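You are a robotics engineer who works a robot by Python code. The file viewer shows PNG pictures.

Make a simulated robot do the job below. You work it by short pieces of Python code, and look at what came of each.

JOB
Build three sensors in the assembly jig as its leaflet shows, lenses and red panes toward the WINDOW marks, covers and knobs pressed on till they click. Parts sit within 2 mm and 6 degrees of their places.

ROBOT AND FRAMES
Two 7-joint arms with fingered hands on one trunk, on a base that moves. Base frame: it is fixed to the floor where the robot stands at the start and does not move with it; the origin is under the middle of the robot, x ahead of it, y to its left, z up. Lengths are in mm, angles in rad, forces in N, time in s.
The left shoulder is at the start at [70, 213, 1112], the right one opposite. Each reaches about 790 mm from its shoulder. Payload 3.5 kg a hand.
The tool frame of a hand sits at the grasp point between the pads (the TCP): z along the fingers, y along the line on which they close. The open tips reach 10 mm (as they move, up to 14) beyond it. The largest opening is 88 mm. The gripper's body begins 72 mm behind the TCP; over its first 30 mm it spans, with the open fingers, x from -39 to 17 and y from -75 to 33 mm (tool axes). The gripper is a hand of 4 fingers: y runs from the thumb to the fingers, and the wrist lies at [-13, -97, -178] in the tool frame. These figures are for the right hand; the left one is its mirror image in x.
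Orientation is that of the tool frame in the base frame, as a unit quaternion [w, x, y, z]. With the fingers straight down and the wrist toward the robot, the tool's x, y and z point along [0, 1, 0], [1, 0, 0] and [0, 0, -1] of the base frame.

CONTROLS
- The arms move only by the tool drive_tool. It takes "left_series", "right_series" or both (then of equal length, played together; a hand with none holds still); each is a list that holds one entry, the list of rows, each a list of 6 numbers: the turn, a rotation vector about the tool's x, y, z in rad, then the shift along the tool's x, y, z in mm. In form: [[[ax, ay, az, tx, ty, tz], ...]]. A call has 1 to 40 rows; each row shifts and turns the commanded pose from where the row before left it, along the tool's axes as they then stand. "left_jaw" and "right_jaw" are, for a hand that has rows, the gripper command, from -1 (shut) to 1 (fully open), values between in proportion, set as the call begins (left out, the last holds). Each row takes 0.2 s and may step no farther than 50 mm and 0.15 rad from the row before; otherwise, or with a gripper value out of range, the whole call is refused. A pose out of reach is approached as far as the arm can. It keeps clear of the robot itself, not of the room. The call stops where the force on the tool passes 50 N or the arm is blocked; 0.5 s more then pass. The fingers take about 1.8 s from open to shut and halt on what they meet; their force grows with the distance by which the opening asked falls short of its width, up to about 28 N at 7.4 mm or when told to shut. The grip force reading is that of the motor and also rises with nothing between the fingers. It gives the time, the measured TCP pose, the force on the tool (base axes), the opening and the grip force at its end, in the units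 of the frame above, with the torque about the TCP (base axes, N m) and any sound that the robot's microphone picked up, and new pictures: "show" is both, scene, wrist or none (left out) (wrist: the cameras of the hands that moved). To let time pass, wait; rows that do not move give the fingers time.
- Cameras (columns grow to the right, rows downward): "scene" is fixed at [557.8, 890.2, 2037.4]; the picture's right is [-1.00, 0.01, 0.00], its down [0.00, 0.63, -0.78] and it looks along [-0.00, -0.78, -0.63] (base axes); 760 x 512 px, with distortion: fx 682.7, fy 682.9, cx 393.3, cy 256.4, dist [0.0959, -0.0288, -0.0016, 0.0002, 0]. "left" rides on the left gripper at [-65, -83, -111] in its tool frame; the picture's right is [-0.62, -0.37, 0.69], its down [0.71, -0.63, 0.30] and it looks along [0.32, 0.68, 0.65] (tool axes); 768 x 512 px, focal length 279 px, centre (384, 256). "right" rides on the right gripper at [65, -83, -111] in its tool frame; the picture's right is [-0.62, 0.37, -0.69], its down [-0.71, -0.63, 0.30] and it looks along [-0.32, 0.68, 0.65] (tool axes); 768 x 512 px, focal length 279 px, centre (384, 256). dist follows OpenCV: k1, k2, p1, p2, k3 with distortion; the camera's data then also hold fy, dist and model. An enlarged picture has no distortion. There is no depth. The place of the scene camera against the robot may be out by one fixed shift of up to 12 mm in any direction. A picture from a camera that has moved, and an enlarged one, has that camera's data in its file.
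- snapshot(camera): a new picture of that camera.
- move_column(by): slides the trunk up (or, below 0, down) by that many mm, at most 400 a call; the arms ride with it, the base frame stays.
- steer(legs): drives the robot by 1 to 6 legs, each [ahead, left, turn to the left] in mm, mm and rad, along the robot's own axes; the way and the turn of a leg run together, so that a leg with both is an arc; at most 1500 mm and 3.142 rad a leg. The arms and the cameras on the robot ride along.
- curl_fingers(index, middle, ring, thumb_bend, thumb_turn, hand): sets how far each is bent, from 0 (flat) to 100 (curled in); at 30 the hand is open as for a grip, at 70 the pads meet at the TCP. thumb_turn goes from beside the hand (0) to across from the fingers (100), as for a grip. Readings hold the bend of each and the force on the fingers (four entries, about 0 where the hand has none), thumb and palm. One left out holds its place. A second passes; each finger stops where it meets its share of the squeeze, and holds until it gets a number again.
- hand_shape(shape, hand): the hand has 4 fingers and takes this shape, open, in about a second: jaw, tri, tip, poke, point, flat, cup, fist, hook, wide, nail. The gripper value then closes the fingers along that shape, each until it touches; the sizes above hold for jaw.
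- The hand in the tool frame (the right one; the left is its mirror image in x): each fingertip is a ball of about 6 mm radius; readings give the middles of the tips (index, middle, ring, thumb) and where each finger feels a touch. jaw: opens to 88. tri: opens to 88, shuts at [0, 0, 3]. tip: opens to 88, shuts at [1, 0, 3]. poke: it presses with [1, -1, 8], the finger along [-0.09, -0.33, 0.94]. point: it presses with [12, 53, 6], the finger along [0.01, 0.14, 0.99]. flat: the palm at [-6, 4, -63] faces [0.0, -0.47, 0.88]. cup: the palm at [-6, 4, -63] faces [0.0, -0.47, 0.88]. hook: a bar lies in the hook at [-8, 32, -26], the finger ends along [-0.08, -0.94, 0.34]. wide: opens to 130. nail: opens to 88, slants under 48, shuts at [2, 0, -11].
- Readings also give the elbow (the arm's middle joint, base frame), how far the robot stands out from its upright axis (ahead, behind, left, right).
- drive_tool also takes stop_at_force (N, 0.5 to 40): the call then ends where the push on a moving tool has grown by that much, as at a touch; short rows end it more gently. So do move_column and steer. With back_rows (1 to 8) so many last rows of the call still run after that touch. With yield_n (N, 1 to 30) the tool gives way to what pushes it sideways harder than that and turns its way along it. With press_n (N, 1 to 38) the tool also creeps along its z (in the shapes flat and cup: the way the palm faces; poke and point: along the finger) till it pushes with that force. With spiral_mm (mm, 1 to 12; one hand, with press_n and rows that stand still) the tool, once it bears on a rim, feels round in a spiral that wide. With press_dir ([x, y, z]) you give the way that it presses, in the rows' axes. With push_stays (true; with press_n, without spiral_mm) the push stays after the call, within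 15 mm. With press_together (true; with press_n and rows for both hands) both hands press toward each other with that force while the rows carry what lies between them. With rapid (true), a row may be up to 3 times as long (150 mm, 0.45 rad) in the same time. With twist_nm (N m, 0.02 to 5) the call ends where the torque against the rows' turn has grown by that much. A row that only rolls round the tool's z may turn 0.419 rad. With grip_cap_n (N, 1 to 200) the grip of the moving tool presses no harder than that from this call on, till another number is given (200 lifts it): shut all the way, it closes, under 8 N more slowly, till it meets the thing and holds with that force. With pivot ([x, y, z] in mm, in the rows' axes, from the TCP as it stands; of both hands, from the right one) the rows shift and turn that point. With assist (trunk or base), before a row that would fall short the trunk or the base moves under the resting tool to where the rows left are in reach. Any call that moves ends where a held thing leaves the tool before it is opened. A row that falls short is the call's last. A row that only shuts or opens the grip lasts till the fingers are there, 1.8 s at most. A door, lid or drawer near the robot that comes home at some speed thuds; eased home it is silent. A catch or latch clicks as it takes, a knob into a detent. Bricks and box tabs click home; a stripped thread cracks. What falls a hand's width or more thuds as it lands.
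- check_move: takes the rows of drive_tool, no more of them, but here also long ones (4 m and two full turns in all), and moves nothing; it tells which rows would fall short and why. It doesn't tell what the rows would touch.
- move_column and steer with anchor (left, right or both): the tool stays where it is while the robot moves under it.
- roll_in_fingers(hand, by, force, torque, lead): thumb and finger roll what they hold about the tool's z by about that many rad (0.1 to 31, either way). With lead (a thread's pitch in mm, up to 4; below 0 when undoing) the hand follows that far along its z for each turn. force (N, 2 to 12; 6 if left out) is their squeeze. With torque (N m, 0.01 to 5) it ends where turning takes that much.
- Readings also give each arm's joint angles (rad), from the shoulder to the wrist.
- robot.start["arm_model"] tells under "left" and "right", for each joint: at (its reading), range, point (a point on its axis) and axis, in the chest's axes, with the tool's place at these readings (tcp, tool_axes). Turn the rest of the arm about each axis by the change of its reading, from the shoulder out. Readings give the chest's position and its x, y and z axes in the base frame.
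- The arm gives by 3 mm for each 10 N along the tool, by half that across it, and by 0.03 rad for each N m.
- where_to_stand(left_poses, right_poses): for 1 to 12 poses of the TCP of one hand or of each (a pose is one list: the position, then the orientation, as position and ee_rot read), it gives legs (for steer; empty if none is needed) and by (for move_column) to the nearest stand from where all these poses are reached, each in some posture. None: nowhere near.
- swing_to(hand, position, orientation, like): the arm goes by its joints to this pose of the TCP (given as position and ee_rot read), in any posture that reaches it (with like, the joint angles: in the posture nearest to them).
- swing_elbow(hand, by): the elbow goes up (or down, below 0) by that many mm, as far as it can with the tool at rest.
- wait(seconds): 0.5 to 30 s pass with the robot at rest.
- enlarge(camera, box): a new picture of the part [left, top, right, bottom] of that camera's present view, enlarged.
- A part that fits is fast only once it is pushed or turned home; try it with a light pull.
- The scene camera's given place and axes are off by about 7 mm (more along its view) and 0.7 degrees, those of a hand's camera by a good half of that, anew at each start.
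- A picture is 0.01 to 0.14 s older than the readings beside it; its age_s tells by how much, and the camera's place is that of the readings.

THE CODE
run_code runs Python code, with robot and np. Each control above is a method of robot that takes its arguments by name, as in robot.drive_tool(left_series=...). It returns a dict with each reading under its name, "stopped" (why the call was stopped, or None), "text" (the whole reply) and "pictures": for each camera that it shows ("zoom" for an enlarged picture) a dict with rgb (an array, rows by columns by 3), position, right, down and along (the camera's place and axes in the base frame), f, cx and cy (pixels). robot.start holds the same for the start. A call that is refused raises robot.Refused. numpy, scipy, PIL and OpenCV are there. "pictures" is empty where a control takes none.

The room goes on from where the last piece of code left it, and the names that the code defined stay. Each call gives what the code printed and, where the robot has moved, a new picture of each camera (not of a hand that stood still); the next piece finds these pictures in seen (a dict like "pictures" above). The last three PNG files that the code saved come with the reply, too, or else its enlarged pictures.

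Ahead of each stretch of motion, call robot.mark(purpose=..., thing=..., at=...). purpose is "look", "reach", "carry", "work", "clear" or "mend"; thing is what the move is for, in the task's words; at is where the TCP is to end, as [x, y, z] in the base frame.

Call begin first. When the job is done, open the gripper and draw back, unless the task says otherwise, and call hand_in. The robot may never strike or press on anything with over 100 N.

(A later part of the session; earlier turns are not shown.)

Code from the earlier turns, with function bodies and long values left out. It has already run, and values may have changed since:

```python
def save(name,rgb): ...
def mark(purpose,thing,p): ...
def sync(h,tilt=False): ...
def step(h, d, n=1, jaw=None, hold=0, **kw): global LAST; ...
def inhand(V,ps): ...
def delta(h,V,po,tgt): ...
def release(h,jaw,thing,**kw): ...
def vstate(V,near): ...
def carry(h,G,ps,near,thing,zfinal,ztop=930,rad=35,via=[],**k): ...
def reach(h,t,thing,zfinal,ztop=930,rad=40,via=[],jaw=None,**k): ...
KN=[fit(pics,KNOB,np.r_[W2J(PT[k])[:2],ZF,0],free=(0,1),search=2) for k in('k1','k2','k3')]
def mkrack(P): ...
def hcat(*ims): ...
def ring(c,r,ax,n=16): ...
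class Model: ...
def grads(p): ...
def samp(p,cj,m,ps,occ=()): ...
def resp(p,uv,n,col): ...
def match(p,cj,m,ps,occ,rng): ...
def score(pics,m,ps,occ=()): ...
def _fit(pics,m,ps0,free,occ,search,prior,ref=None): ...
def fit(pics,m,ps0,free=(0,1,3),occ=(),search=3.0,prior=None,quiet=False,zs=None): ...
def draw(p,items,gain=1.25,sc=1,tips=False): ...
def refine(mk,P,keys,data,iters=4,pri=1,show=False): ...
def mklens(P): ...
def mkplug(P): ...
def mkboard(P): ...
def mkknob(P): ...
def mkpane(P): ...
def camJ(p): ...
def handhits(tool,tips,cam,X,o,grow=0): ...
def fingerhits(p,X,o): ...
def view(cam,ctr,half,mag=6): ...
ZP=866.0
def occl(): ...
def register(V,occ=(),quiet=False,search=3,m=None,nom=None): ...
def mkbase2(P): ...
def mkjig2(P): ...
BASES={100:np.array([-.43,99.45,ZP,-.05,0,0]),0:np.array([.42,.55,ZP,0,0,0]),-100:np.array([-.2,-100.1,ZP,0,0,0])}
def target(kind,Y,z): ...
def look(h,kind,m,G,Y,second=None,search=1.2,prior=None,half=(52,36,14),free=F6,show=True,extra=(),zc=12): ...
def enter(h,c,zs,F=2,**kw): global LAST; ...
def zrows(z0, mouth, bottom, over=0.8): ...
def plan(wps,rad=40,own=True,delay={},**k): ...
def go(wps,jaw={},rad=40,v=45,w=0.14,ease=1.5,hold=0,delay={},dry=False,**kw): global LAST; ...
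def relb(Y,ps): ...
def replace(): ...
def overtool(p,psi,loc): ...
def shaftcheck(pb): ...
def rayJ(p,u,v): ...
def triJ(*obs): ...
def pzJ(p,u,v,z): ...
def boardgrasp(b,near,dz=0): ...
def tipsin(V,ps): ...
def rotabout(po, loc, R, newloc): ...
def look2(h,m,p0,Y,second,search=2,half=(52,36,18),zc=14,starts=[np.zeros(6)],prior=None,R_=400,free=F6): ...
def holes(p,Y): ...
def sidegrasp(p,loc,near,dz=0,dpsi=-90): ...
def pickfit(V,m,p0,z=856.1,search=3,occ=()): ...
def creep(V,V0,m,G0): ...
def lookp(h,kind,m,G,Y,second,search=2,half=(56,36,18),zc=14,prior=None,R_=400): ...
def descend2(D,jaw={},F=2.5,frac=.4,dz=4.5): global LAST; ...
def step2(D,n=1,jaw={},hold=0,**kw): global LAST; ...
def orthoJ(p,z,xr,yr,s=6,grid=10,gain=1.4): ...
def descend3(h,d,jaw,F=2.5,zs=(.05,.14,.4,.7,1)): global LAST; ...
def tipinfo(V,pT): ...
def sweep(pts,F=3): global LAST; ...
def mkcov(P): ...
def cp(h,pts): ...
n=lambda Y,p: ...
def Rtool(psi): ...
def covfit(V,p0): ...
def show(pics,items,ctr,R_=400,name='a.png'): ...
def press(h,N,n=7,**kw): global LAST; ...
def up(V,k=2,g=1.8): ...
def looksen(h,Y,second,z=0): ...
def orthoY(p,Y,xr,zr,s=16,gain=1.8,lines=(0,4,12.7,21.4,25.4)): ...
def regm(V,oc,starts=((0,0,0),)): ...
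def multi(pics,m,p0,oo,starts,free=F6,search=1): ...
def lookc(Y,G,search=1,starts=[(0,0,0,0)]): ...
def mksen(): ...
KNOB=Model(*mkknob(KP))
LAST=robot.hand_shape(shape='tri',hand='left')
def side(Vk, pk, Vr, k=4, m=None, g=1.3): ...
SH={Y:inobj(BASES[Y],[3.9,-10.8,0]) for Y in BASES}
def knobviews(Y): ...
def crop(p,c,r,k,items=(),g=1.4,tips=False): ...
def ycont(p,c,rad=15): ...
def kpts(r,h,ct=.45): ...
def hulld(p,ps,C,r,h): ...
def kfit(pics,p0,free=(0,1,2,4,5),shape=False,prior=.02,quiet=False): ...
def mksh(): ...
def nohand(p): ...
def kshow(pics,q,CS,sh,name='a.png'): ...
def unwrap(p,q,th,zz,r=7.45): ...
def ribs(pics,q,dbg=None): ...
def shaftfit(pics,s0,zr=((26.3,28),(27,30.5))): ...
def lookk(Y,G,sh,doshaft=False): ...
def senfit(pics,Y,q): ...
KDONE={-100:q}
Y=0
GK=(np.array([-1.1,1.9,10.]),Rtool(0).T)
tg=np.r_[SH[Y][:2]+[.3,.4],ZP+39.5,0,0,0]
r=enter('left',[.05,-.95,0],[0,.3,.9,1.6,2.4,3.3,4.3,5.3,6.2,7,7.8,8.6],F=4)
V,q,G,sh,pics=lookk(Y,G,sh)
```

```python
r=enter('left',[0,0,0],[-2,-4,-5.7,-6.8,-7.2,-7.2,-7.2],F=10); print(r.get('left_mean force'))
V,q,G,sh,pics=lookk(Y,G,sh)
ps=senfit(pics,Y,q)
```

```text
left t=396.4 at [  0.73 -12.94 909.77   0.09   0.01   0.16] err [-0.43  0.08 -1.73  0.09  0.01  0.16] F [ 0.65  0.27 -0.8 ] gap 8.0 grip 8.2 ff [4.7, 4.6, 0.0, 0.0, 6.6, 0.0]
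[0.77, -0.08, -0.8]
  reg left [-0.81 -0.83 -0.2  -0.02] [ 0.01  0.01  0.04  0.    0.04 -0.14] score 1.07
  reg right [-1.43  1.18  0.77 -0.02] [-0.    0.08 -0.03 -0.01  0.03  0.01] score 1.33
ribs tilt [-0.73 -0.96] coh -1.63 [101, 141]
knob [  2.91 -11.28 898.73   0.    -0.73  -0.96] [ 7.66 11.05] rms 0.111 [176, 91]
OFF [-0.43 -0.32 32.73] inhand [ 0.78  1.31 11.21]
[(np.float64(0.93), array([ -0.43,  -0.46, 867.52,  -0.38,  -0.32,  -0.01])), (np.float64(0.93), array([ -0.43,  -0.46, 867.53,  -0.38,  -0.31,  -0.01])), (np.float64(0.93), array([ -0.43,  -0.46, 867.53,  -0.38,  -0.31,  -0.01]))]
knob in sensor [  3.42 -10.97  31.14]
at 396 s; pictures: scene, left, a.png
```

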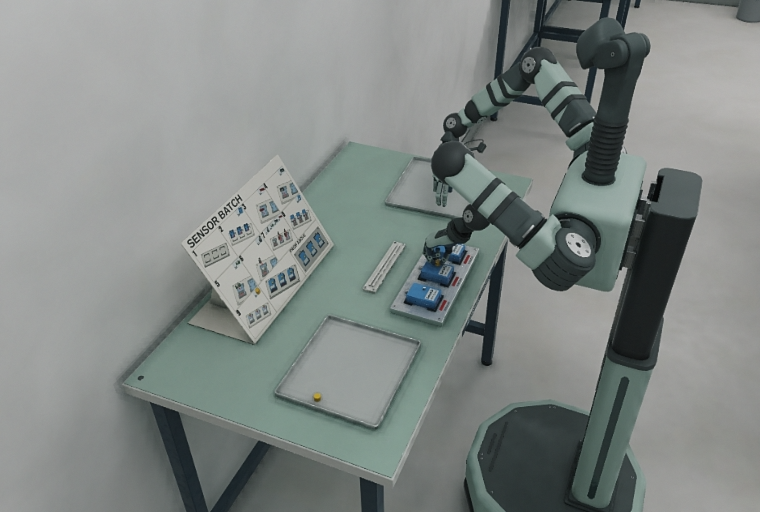

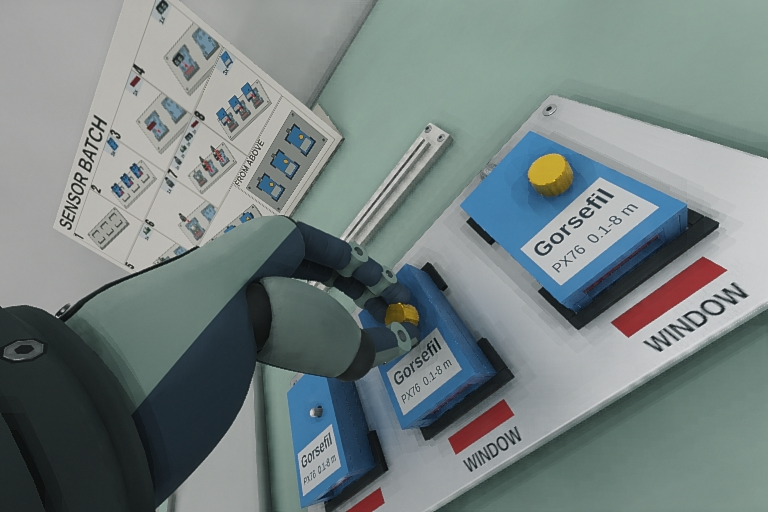

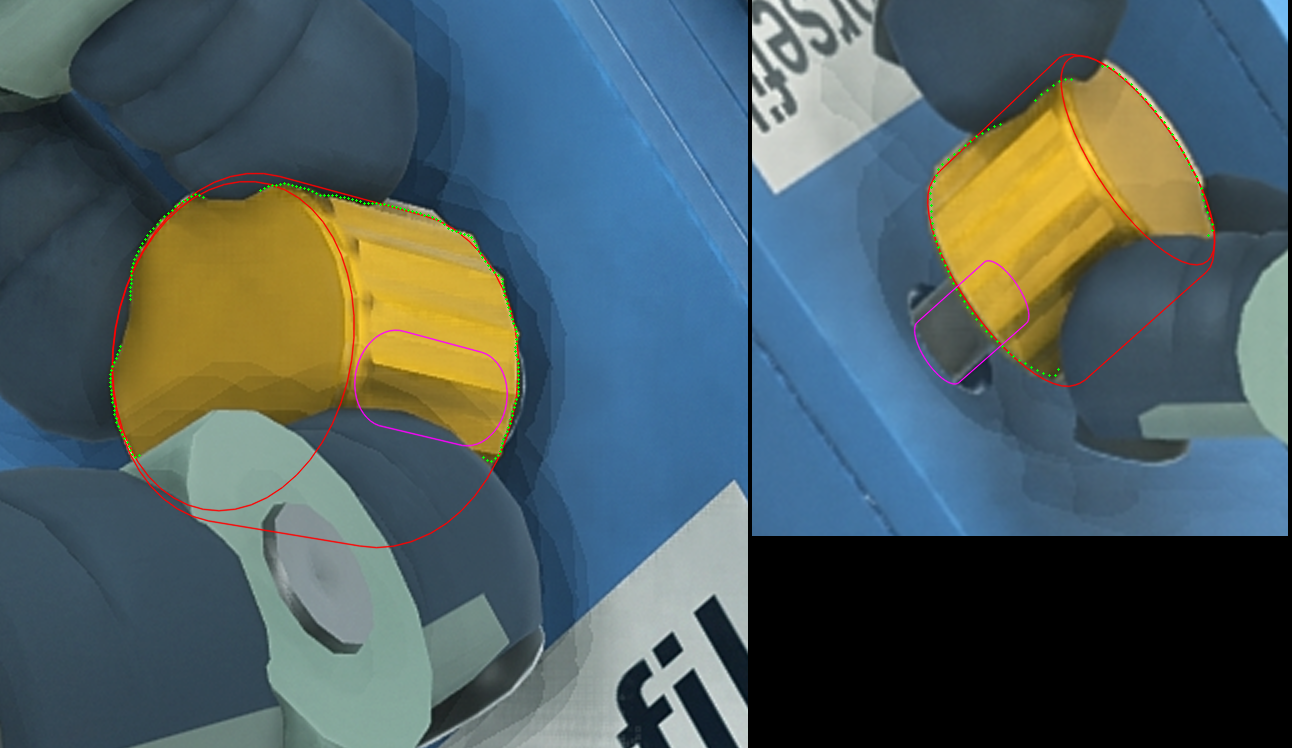

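```python
r=enter('left',[.3,.3,0],[1.2,2.6,4,5.2,6.1,6.8,7.2],F=4)
V,q,G,sh,pics=lookk(Y,G,sh)
assert abs(q[2]-ZP-27)<.5
release('left',24,'knob',hold=2)
pics=knobviews(Y); q,CS=kfit(pics,q,free=(0,1,2),quiet=True); q=ribs(pics,q); q,CS=kfit(pics,q,free=(0,1,2)); kshow(pics,q,CS,None); ps=senfit(pics,Y,q)
KDONE[Y]=q; BASES[Y]=np.r_[ps[:2],ZP,ps[3],0,0]
Vs=view('scene',[108,480,861],(40,40,10),6); k3=fit([Vs],KNOB,KN[2],free=(0,1),search=5)
save('b.png',hcat(draw(Vs,[(KNOB,k3)],1.3,sc=2),orthoJ(Vs,865.5,(70,150),(450,520),s=8)))
```

```text
left t=398.0 at [  2.22 -11.96 903.49   0.14  -0.1    0.13] err [ 0.75  0.76 -0.81  0.14 -0.1   0.13] F [0.87 0.25 1.8 ] gap 8.0 grip 8.4 ff [4.8, 5.1, 0.1, 0.0, 7.2, 0.0]
  reg left [ 0.12 -0.6   0.04  0.02] [-0.   -0.02  0.13 -0.01 -0.03 -0.16] score 1.01
  reg right [-1.45  1.13  0.85 -0.03] [-0.    0.1  -0.03 -0.    0.02  0.01] score 1.34
ribs tilt [0.52 0.1 ] coh -1.69 [93, 139]
knob [  3.32 -10.24 892.87   0.     0.52   0.1 ] [ 7.66 11.05] rms 0.098 [191, 86]
OFF [-0.02  0.72 26.87] inhand [ 1.09  1.13 10.45]
left t=399.8 at [  1.36 -13.29 902.56   0.11   0.     0.23] err [-0.1  -0.56 -1.74  0.11  0.    0.23] F [-0.32 -0.02  0.4 ] gap 23.6 grip 0.0 ff [0.1, 0.0, 0.0, 0.0, 0.0, 0.0]
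  reg left [-0.46 -1.74  0.16  0.  ] [ 0.01  0.01  0.04  0.    0.05 -0.15] score 1.01
  reg right [-1.36  1.09  0.89 -0.03] [-0.01  0.1  -0.02 -0.01  0.04 -0.02] score 1.29
ribs tilt [ 0.03 -0.02] coh -1.66 [158, 186]
knob [  3.22 -10.59 893.13   0.     0.03  -0.02] [ 7.66 11.05] rms 0.084 [265, 127]
[(np.float64(0.88), array([ -0.47,   0.36, 866.1 ,  -0.42,  -0.07,   0.62])), (np.float64(0.88), array([ -0.47,   0.36, 866.1 ,  -0.42,  -0.07,   0.62])), (np.float64(0.88), array([ -0.47,   0.36, 866.1 ,  -0.42,  -0.06,   0.62]))]
knob in sensor [  3.47 -10.96  27.06]
fit [108.92 479.89 855.3    0.     0.     0.  ] score [0.95]
at 400 s; pictures: scene, left, a.png, b.png
```

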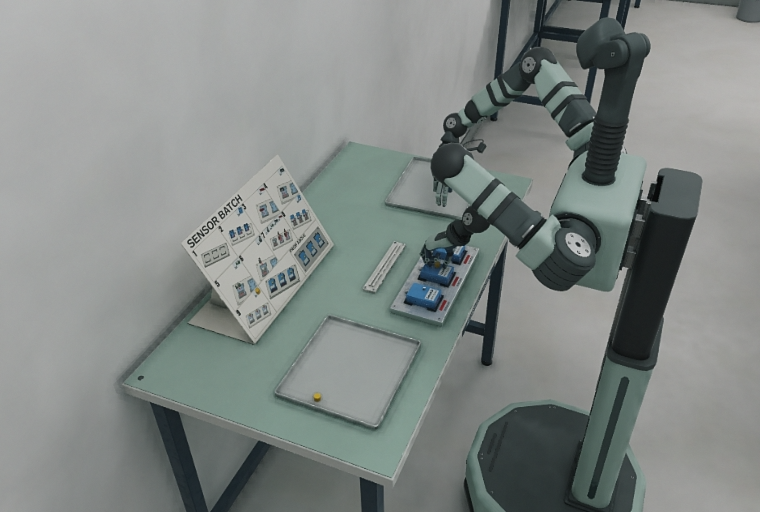

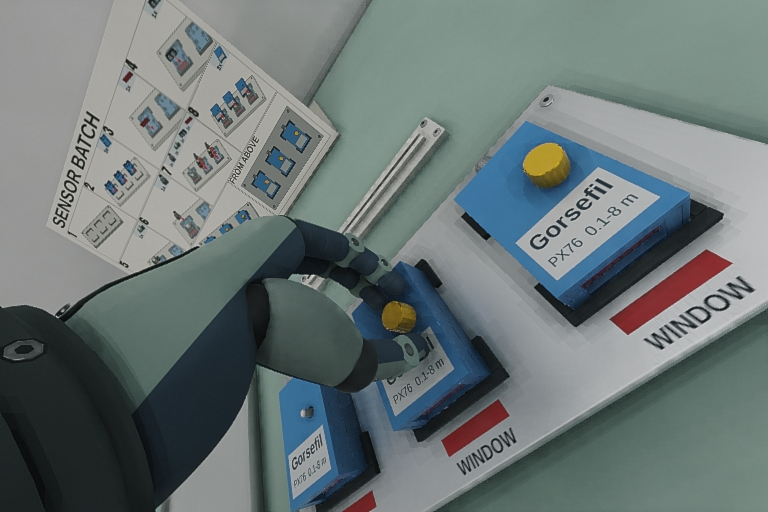

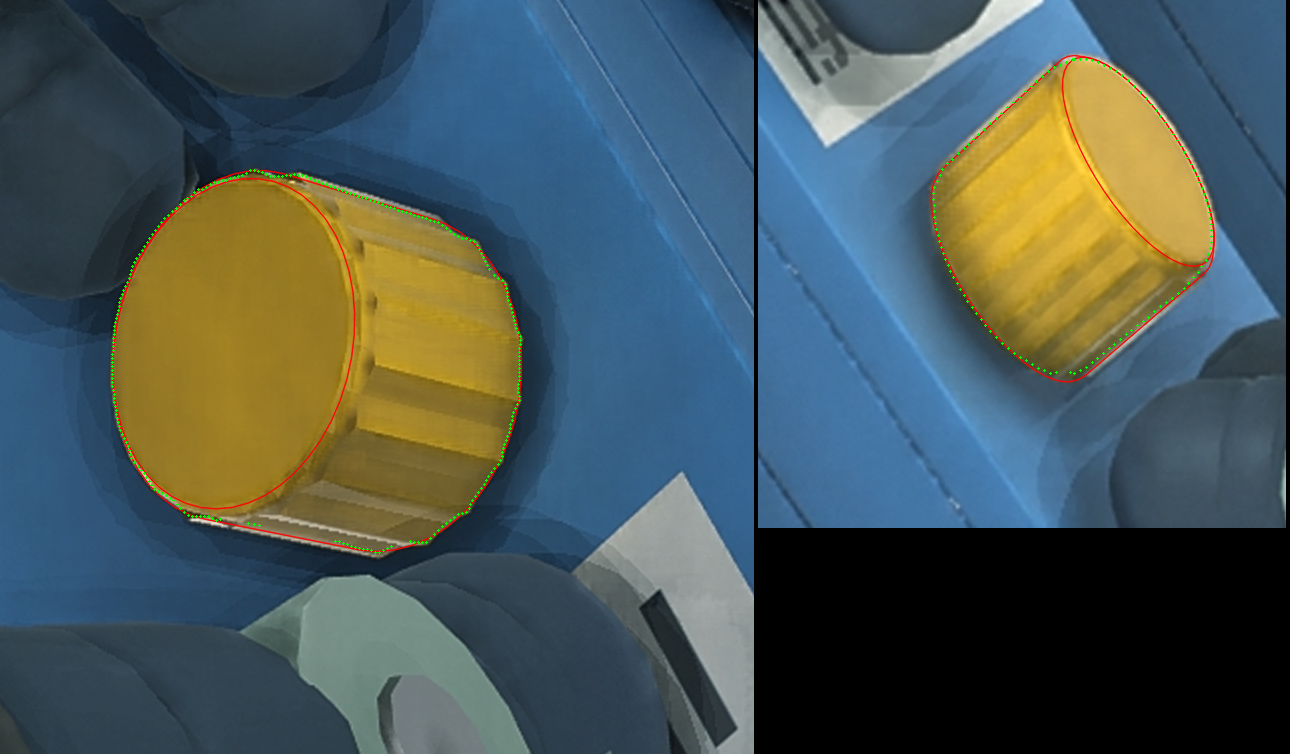

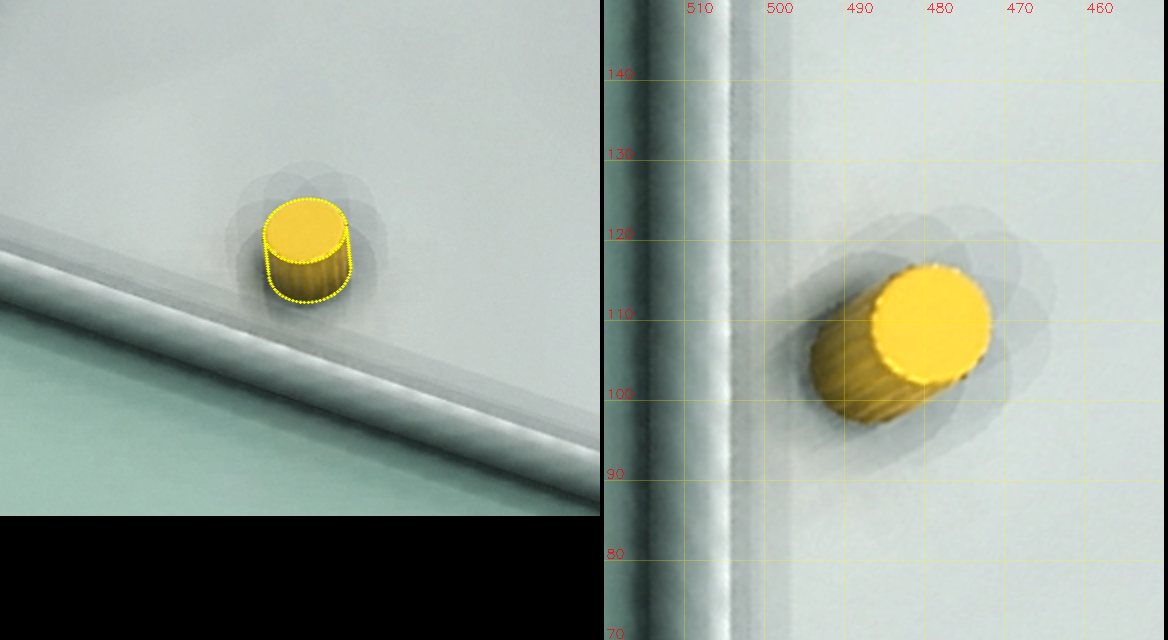

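```python
gk=np.array([107,480,866.5,10,0,0.]); sync('left',True)
reach('left',gk+[0,0,19,0,0,0],'knob',gk[2],ztop=932,rad=20,hold=1)
Vk=view('left',[109,480,864],(26,22,16),6); pk,qk=pickfit(Vk,KNOB,k3,z=855.3,search=5); pk[3]=qk[3]=10; print(vstate(Vk,10))
q1,CS=kfit([Vk],pk,free=(0,1,2)); print(inhand(Vk,pk)[0],inhand(Vk,q1)[0])
save('b.png',draw(Vk,[(KNOB,pk)],1.4,tips=True))
```

```text
left t=403.9 at [106.34 482.73 885.72   9.97   0.05  -0.36] err [-0.66  2.73  0.22 -0.03  0.05 -0.36] F [-0.22  0.02  0.  ] gap 23.6 grip 0.1 ff [0.0, 0.1, 0.0, 0.0, 0.0, 0.0]
fit [108.54 479.96 855.3  -39.41   0.     0.  ] score [0.74]
[106.34 482.73 885.72   9.97   0.05  -0.36]
knob [108.07 479.47 856.68   0.     0.     0.  ] [ 7.66 11.05] rms 0.070 [271]
[-2.92  1.72 30.44] [-3.33  1.16 29.06]
at 404 s; pictures: scene, left, b.png
```

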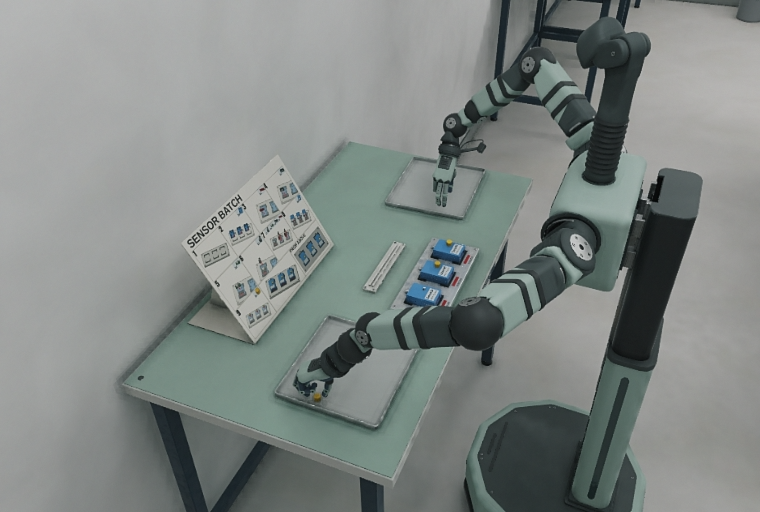

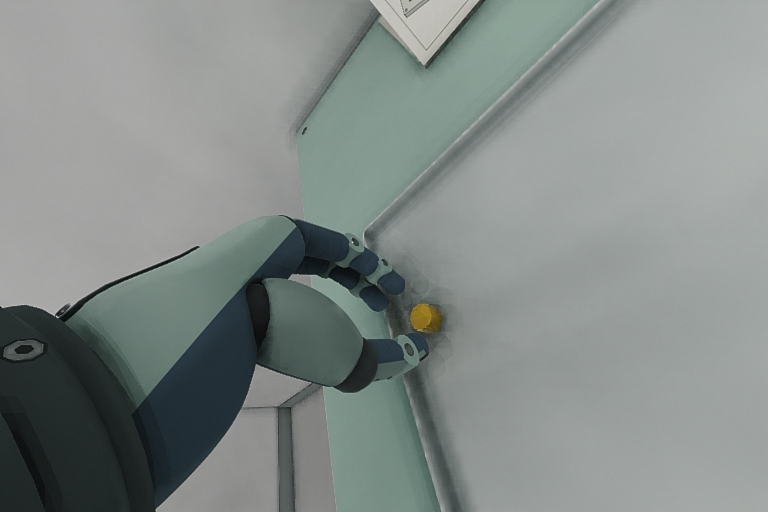

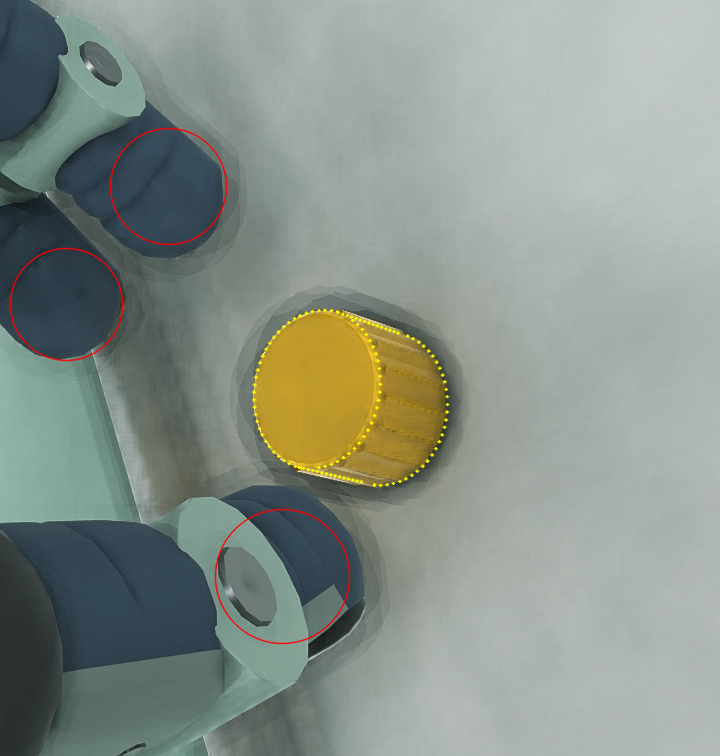

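```python
descend3('left',np.array([.3,-2.2,-18.8,0,0,0]),21,zs=(.08,.28,.55,.8,1))
Vk=view('left',[109,480,864],(26,22,16),6); pk,qk=pickfit(Vk,KNOB,pk,z=855.3,search=3); pk[3]=qk[3]=10; print(vstate(Vk,10))
q1,CS=kfit([Vk],pk,free=(0,1,2)); print(inhand(Vk,pk)[0],inhand(Vk,q1)[0])
save('b.png',draw(Vk,[(KNOB,pk)],1.4,tips=True))
```

```text
left t=405.4 at [107.8  479.63 864.77  10.05   0.1   -0.52] err [ 0.5   1.83 -1.93  0.05  0.1  -0.52] F [ 0.17 -0.69 -0.3 ] gap 20.3 grip 0.2 ff [0.0, 0.0, 0.0, 0.0, 0.0, 0.1]
None
fit [108.58 478.83 855.3  -84.19   0.     0.  ] score [0.63]
[107.8  479.63 864.77  10.05   0.1   -0.52]
knob [109.31 479.65 854.61   0.     0.     0.  ] [ 7.66 11.05] rms 0.070 [288]
[-0.83  0.65  9.48] [-0.15  1.51 10.16]
at 405 s; pictures: scene, left, b.png
```

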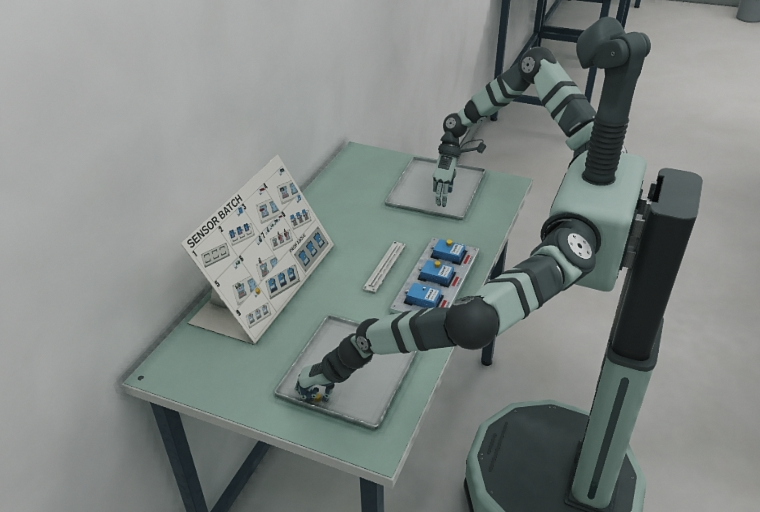

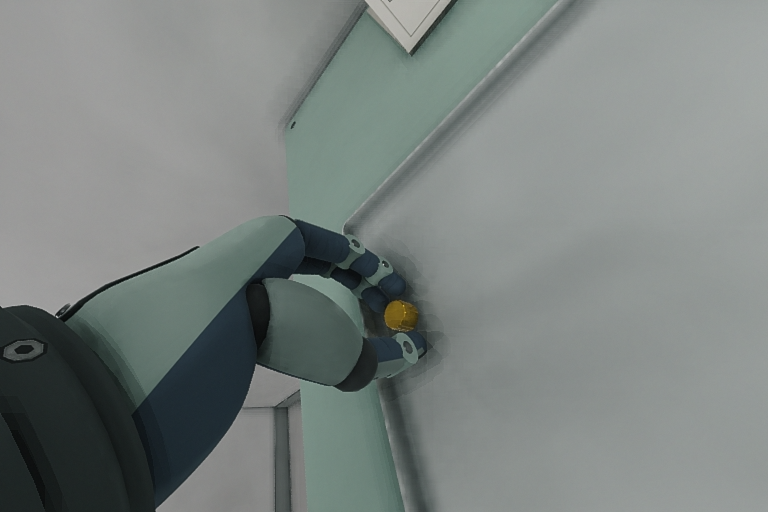

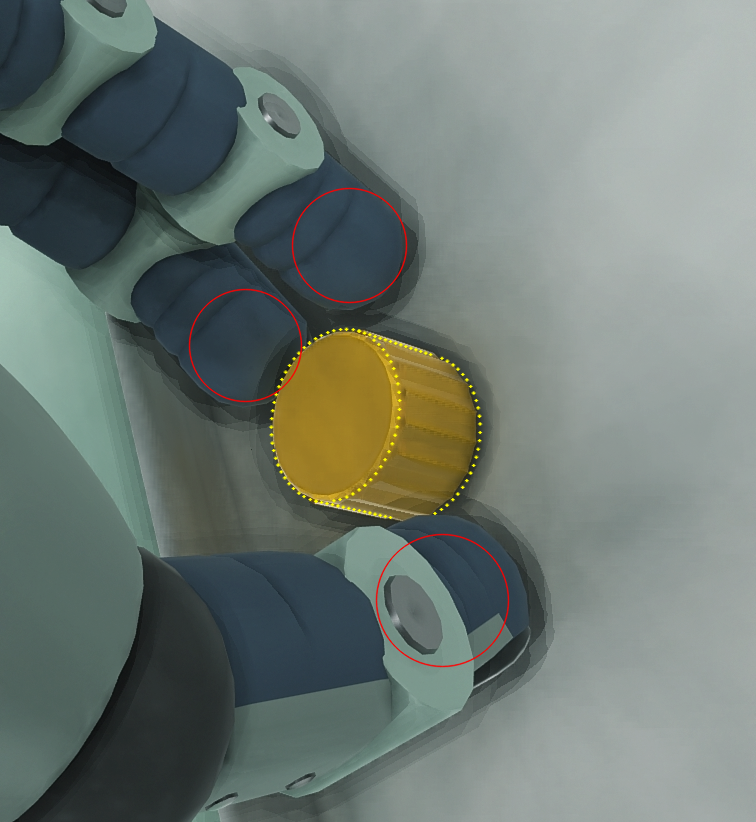

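```python
r=step2({'left':[0,0,.5]},jaw={'left':0},hold=4,grip_cap_n=8)
assert 7<r['left_finger_gap']<11.5 and min(r['left_finger forces'][:2])>1.5
Y=100; GK=(np.array([0,1.5,10.7]),Rtool(0).T)
tg=np.r_[SH[Y][:2]+[0,.4],ZP+39.5,0,0,0]
carry('left',GK,tg,0,'knob',ZP+27,ztop=933,rad=18,hold=2)
V,q,G,sh,pics=lookk(Y,GK,np.r_[SH[Y],0,0,0],doshaft=True)
```

```text
left t=407.3 at [107.5  478.91 866.13  10.02   0.05  -0.45] err [ 0.2   1.11 -1.07  0.02  0.05 -0.45] F [-0.19  0.46  0.6 ] gap 5.8 grip 5.6 ff [4.0, 3.2, 0.1, 0.0, 5.9, 0.0]
   [[-8.1, 7.7, 4.0], [7.5, 8.5, 3.3], [21.2, -6.0, -53.0], [0.1, -11.4, 2.8]] [[-5.0, 4.7, 4.5], [4.8, 5.7, 2.8], None, [0.2, -6.4, 2.7]]
Traceback (most recent call last):
  File "code255", line 2, in <module>
    assert 7<r['left_finger_gap']<11.5 and min(r['left_finger forces'][:2])>1.5
           ^^^^^^^^^^^^^^^^^^^^^^^^^^^^^^^^^^^^^^^^^^^^^^^^^^^^^^^^^^^^^^^^^^^^
AssertionError
at 407 s; pictures: scene, left
```

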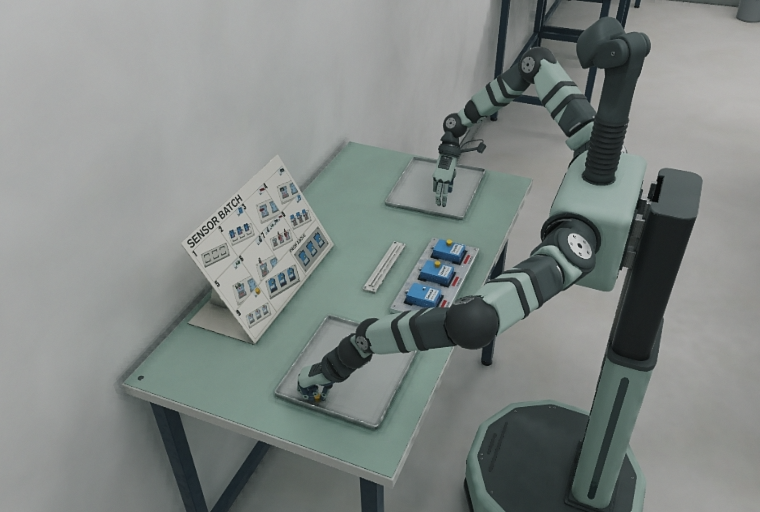

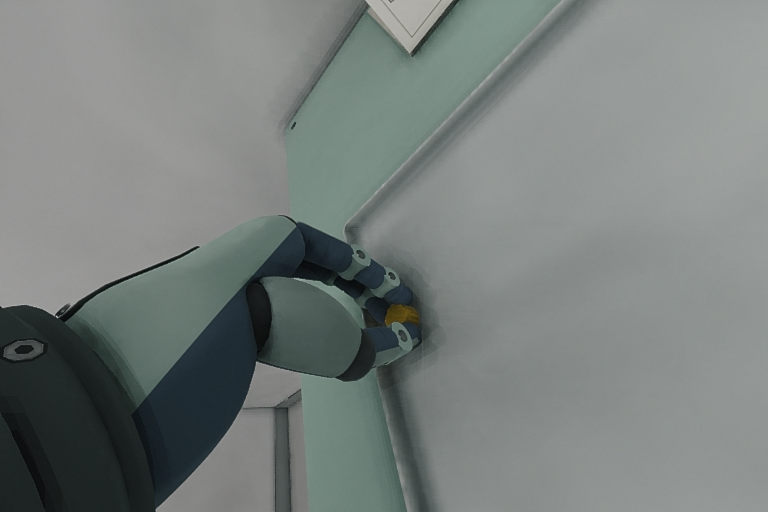

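```python
Vk=view('left',[109,480,864],(26,22,16),6); print(LAST['left_finger_gap'],LAST['left_finger forces'],LAST['left_fingertips'])
q2,CS=kfit([Vk],q1,free=(0,1,2)); print(inhand(Vk,q2)[0])
Vs=view('scene',[108,480,864],(25,25,16),6)
save('b.png',hcat(crop(Vk,q2[:3]+[0,0,6],230,2,g=1.7),up(Vs,3,1.4)))
```

```text
5.8 [4.0, 3.2, 0.1, 0.0, 5.9, 0.0] [[-8.1, 7.7, 4.0], [7.5, 8.5, 3.3], [21.2, -6.0, -53.0], [0.1, -11.4, 2.8]]
knob [107.54 479.57 855.19   0.     0.     0.  ] [ 7.66 11.05] rms 0.092 [170]
[ 0.73  0.16 10.93]
at 407 s; pictures: b.png
```

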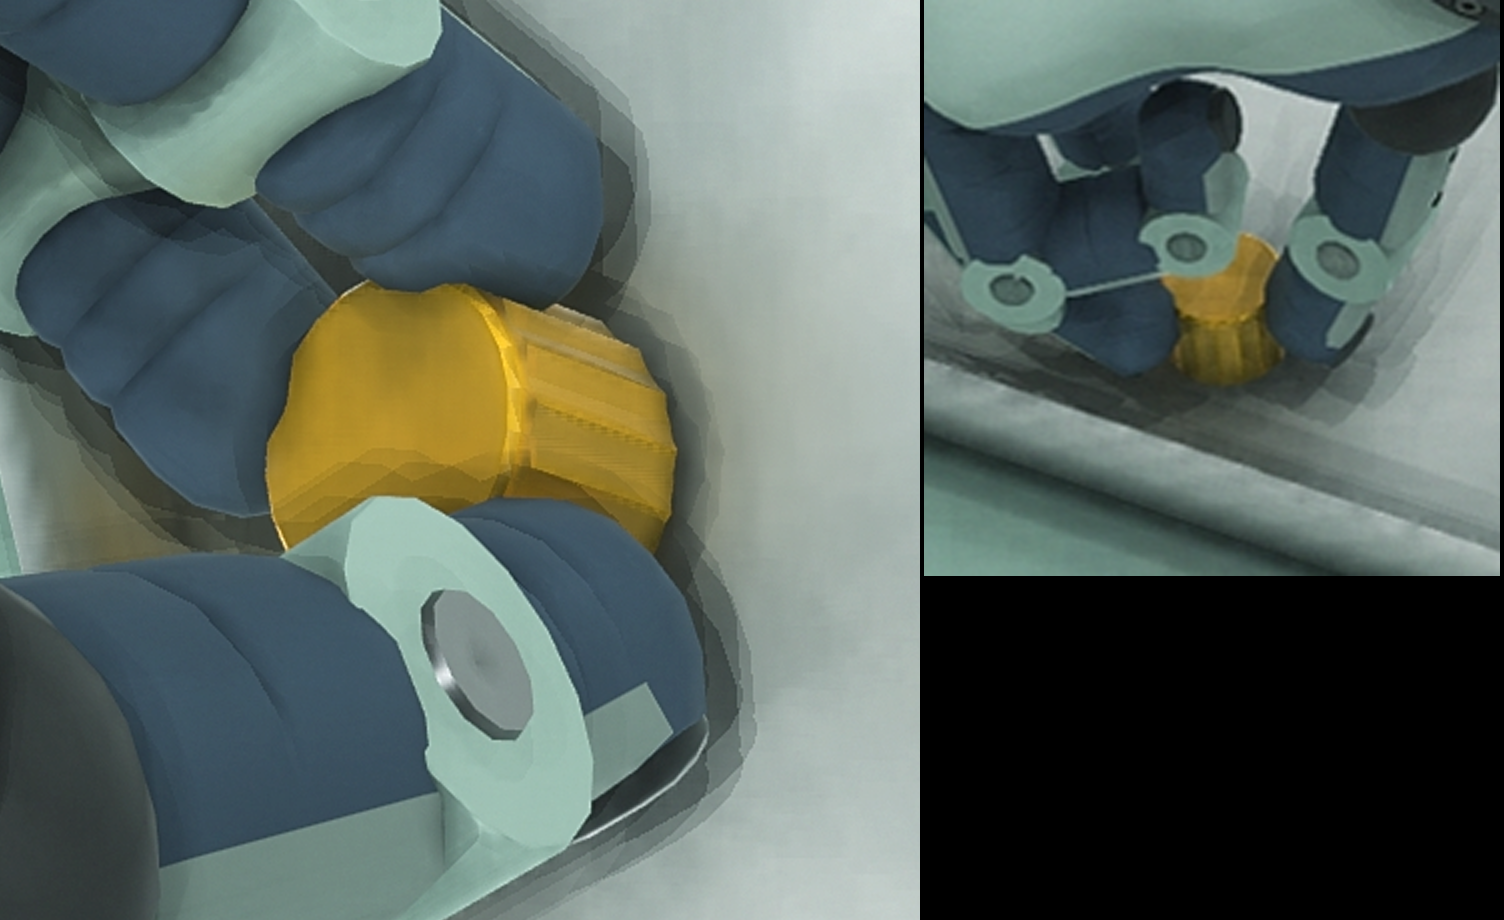

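```python
Y=100; mark('carry','knob',np.r_[SH[Y][:2],ZP+38])
step('left',[0,0,14],n=2,hold=1)
Vk=view('left',q2[:3]+[0,0,20],(26,22,16),6); q3,CS=kfit([Vk],q2+[0,0,14,0,0,0],free=(0,1,2)); GK=(inhand(Vk,q3)[0],Rtool(0).T); print(GK[0],LAST['left_fingertips'])
save('b.png',crop(Vk,q3[:3]+[0,0,6],230,2,g=1.7))
```

```text
left t=408.1 at [107.46 478.99 880.4    9.9    0.07  -0.35] err [ 0.16  1.19 -0.8  -0.1   0.07 -0.35] F [-0.4 -0.6  0.2] gap 5.8 grip 5.4 ff [3.9, 3.2, 0.0, 0.0, 5.8, 0.1]
knob [107.47 479.74 869.38   0.     0.     0.  ] [ 7.66 11.05] rms 0.092 [173]
[ 0.81  0.15 11.01] [[-8.1, 7.7, 4.0], [7.5, 8.5, 3.3], [21.0, -4.1, -54.9], [0.1, -11.4, 2.8]]
at 408 s; pictures: scene, left, b.png
```

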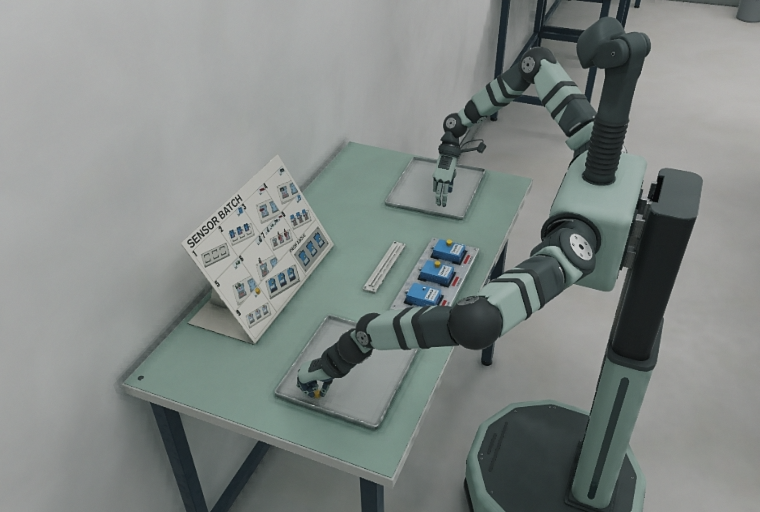

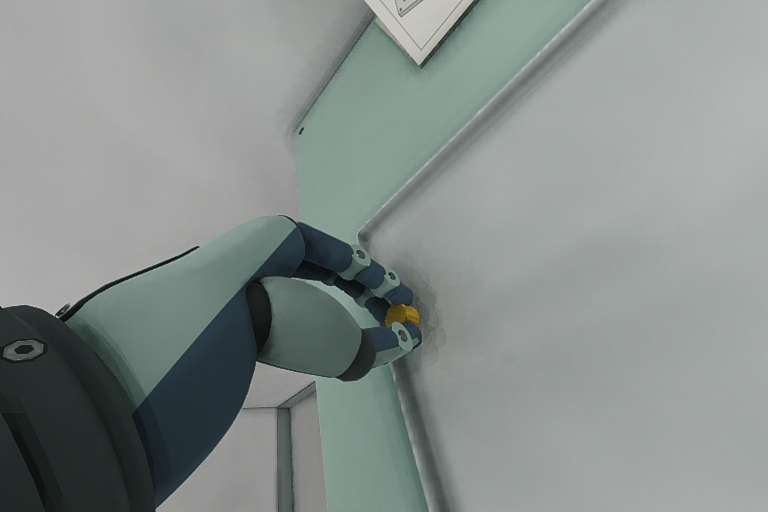

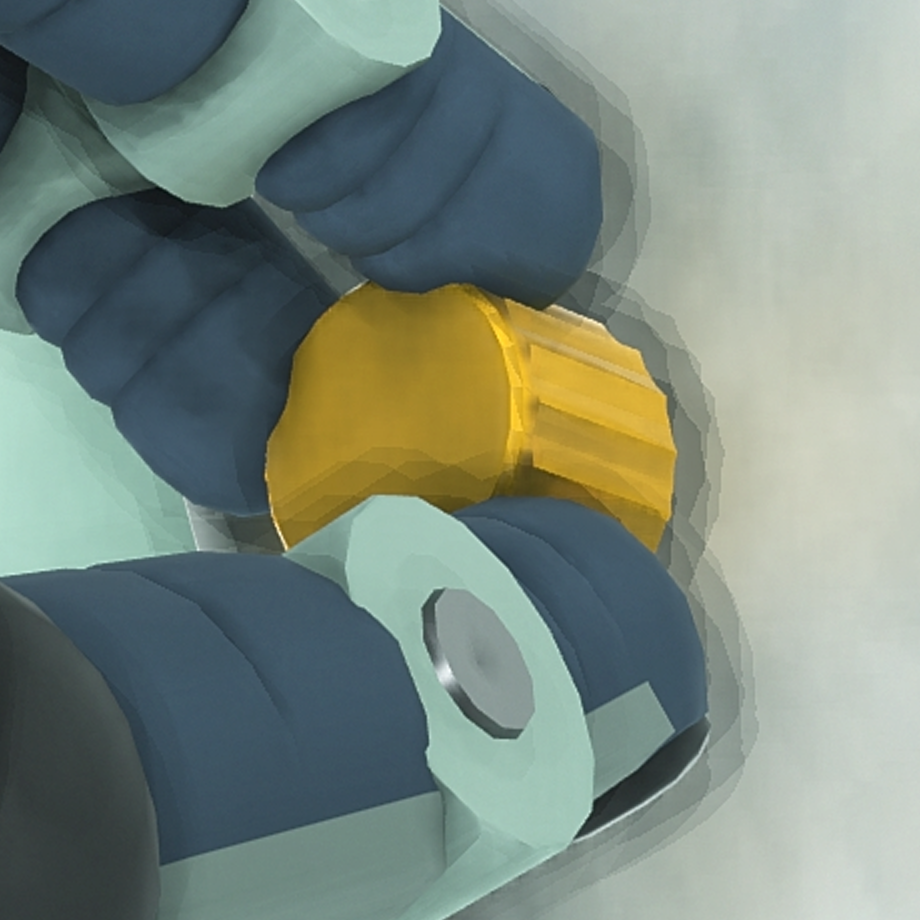

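```python
tg=np.r_[SH[Y][:2],ZP+39.5,0,0,0]
carry('left',GK,tg,0,'knob',ZP+27,ztop=933,rad=18,hold=2)
V,q,G,sh,pics=lookk(Y,GK,np.r_[SH[Y],0,0,0],doshaft=True)
```

```text
left t=412.1 at [  3.24  90.03 918.51   0.43  -0.25  -0.14] err [-0.52  1.82  2.    0.43 -0.25 -0.14] F [0.58 1.21 0.6 ] gap 5.7 grip 5.6 ff [4.3, 2.7, 0.1, 0.0, 5.8, 0.1]
  reg left [-0.06  0.21  0.69  0.03] [-0.03 -0.01  0.08 -0.03 -0.01 -0.17] score 1.11
  reg right [-1.46  1.46  1.15 -0.01] [-0.03  0.02 -0.1  -0.02  0.08  0.  ] score 1.34
ribs tilt [0.12 2.17] coh -1.19 [109, 116]
knob [  4.    90.56 906.43   0.     0.12   2.17] [ 7.66 11.05] rms 0.140 [176, 66]
shaft [ 3.79 89.07] widths [np.float64(4.98), np.float64(5.16)] res [-0.12 -0.12]
OFF [ 0.21  1.49 40.43] inhand [ 0.77  0.49 11.33]
at 412 s; pictures: scene, left, a.png
```

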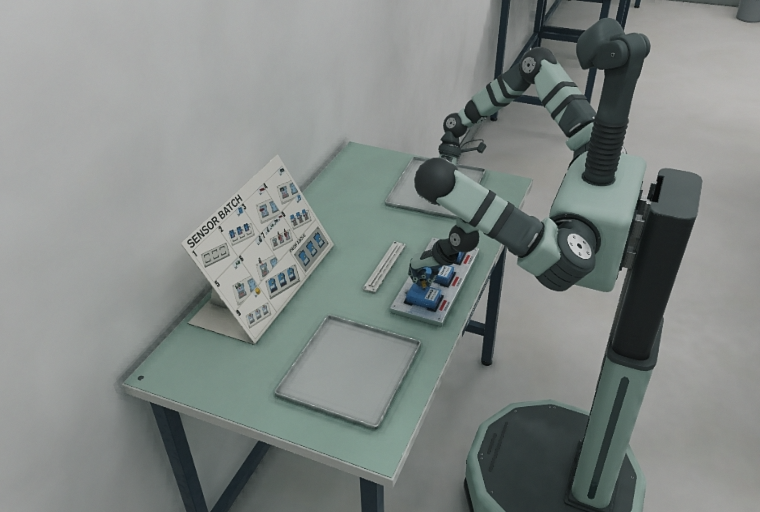

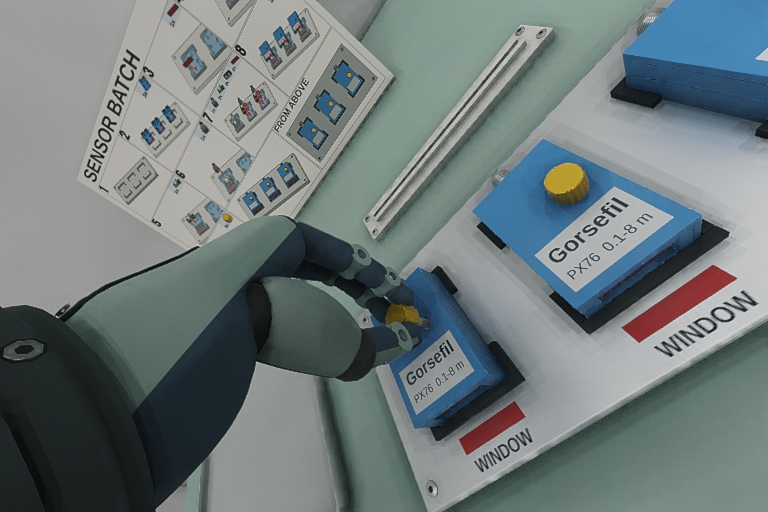

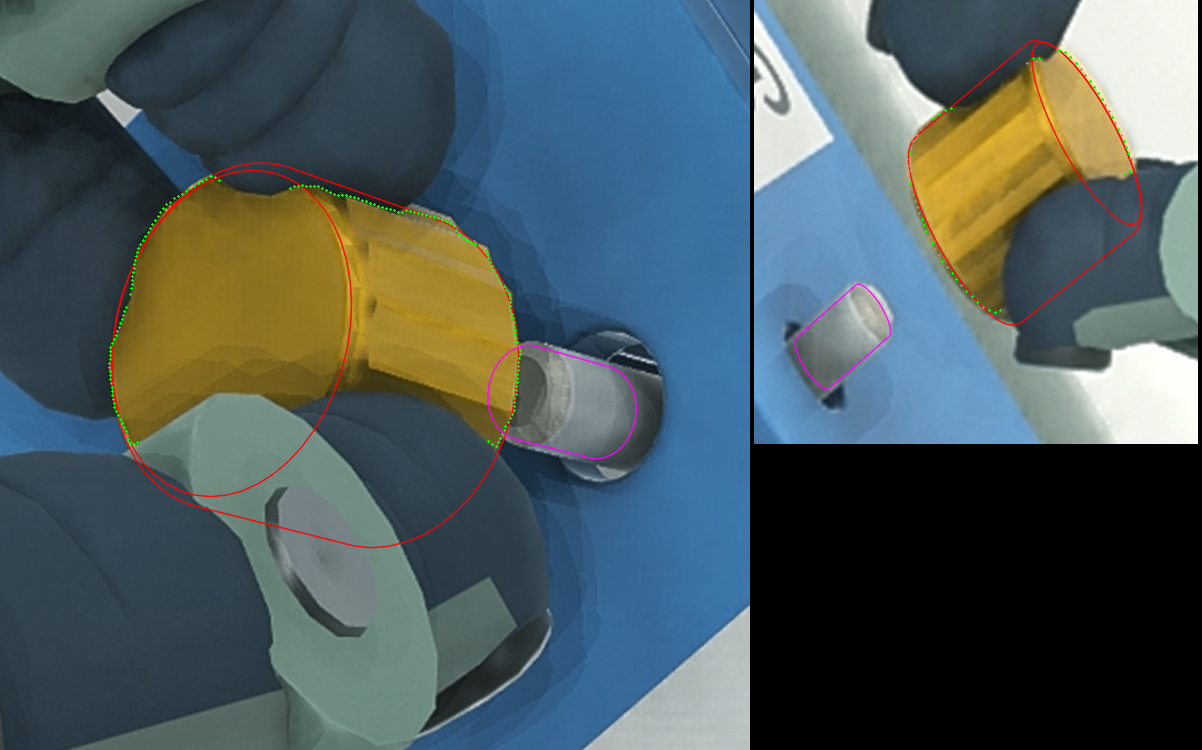

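```python
d=delta('left',V,q,np.r_[sh[:2],q[2],0,0,0]); print(d)
enter('left',d*[.7,.7,0,0,.7,.7],[.8,3,5,5.6,5.6])
V,q,G,sh,pics=lookk(Y,G,sh)
```

```text
[-0.64 -1.46 -0.03  0.   -2.17 -0.14]
left t=413.4 at [  3.22  86.9  911.94   0.06  -1.59  -0.1 ] err [-0.09 -0.29  1.02  0.06 -0.07 -0.01] F [ 0.17 -0.15  0.5 ] gap 6.6 grip 6.9 ff [5.1, 3.6, 0.1, 0.0, 7.2, 0.0]
  reg left [-0.67 -0.44  0.23 -0.01] [-0.03 -0.01  0.11 -0.02 -0.03 -0.15] score 1.06
  reg right [-1.44  1.55  1.16 -0.01] [-0.02 -0.04 -0.11 -0.02  0.1  -0.  ] score 1.36
ribs tilt [1.68 0.41] coh -1.83 [73, 115]
knob [  5.05  88.36 900.67   0.     1.68   0.41] [ 7.66 11.05] rms 0.132 [163, 65]
OFF [ 1.26 -0.71 34.67] inhand [ 1.04  0.79 10.97]
at 413 s; pictures: scene, left, a.png
```

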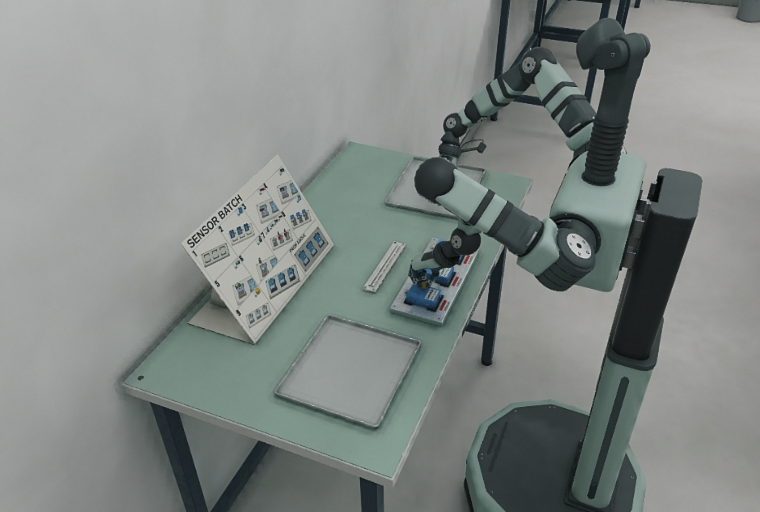

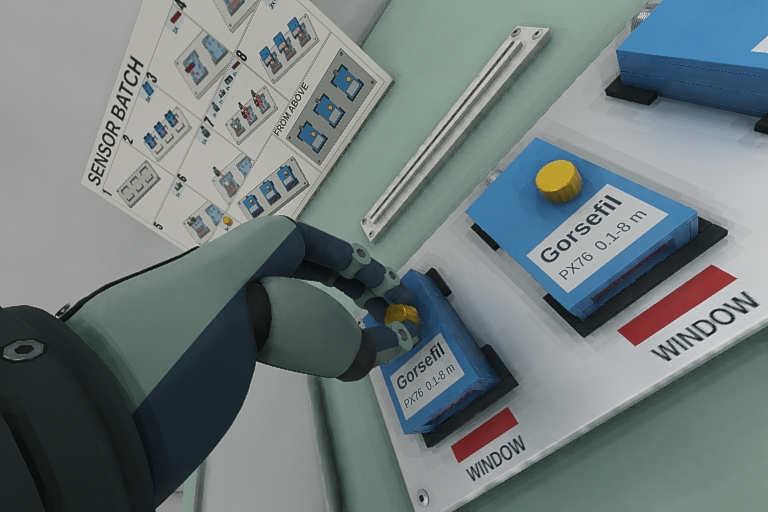

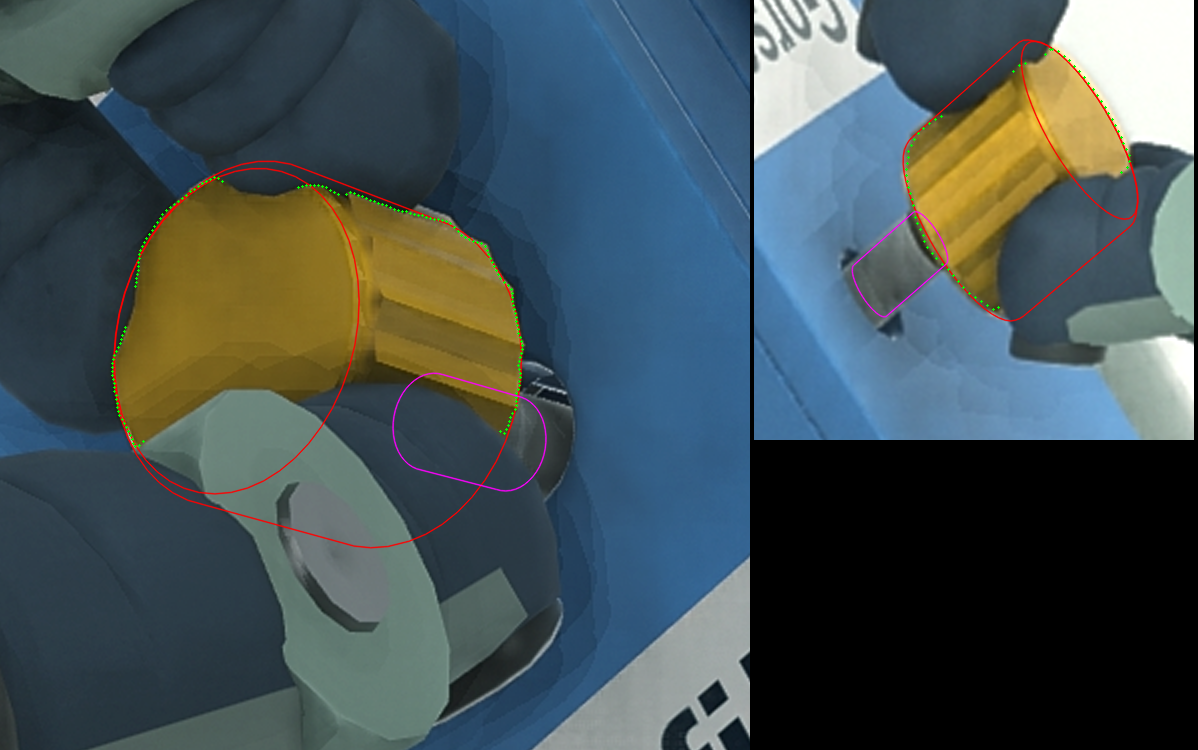

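```python
d=delta('left',V,q,np.r_[sh[:2],q[2],0,0,0]); print(d)
enter('left',d*[.85,.85,0,0,.6,.6],[0,.6,.8,.8])
V,q,G,sh,pics=lookk(Y,G,sh)
```

```text
[-1.34  1.03  0.02  0.03 -0.4  -1.68]
left t=414.4 at [  2.48  87.76 911.71   0.13  -1.85  -0.92] err [ 0.3  -0.3   1.6   0.13 -0.09  0.18] F [ 1.4  -0.51  0.1 ] gap 6.2 grip 7.7 ff [4.9, 3.8, 0.1, 0.1, 7.1, 0.0]
  reg left [-0.47 -0.5   0.82  0.07] [-0.01 -0.    0.04 -0.01  0.   -0.12] score 1.10
  reg right [-1.46  1.51  1.2  -0.  ] [-0.02 -0.01 -0.1  -0.02  0.09 -0.  ] score 1.35
ribs tilt [ 0.42 -0.88] coh -1.81 [79, 116]
knob [  4.37  89.23 899.79   0.     0.42  -0.88] [ 7.66 11.05] rms 0.129 [160, 64]
OFF [ 0.58  0.16 33.79] inhand [ 1.15  0.9  11.07]
at 414 s; pictures: scene, a.png
```

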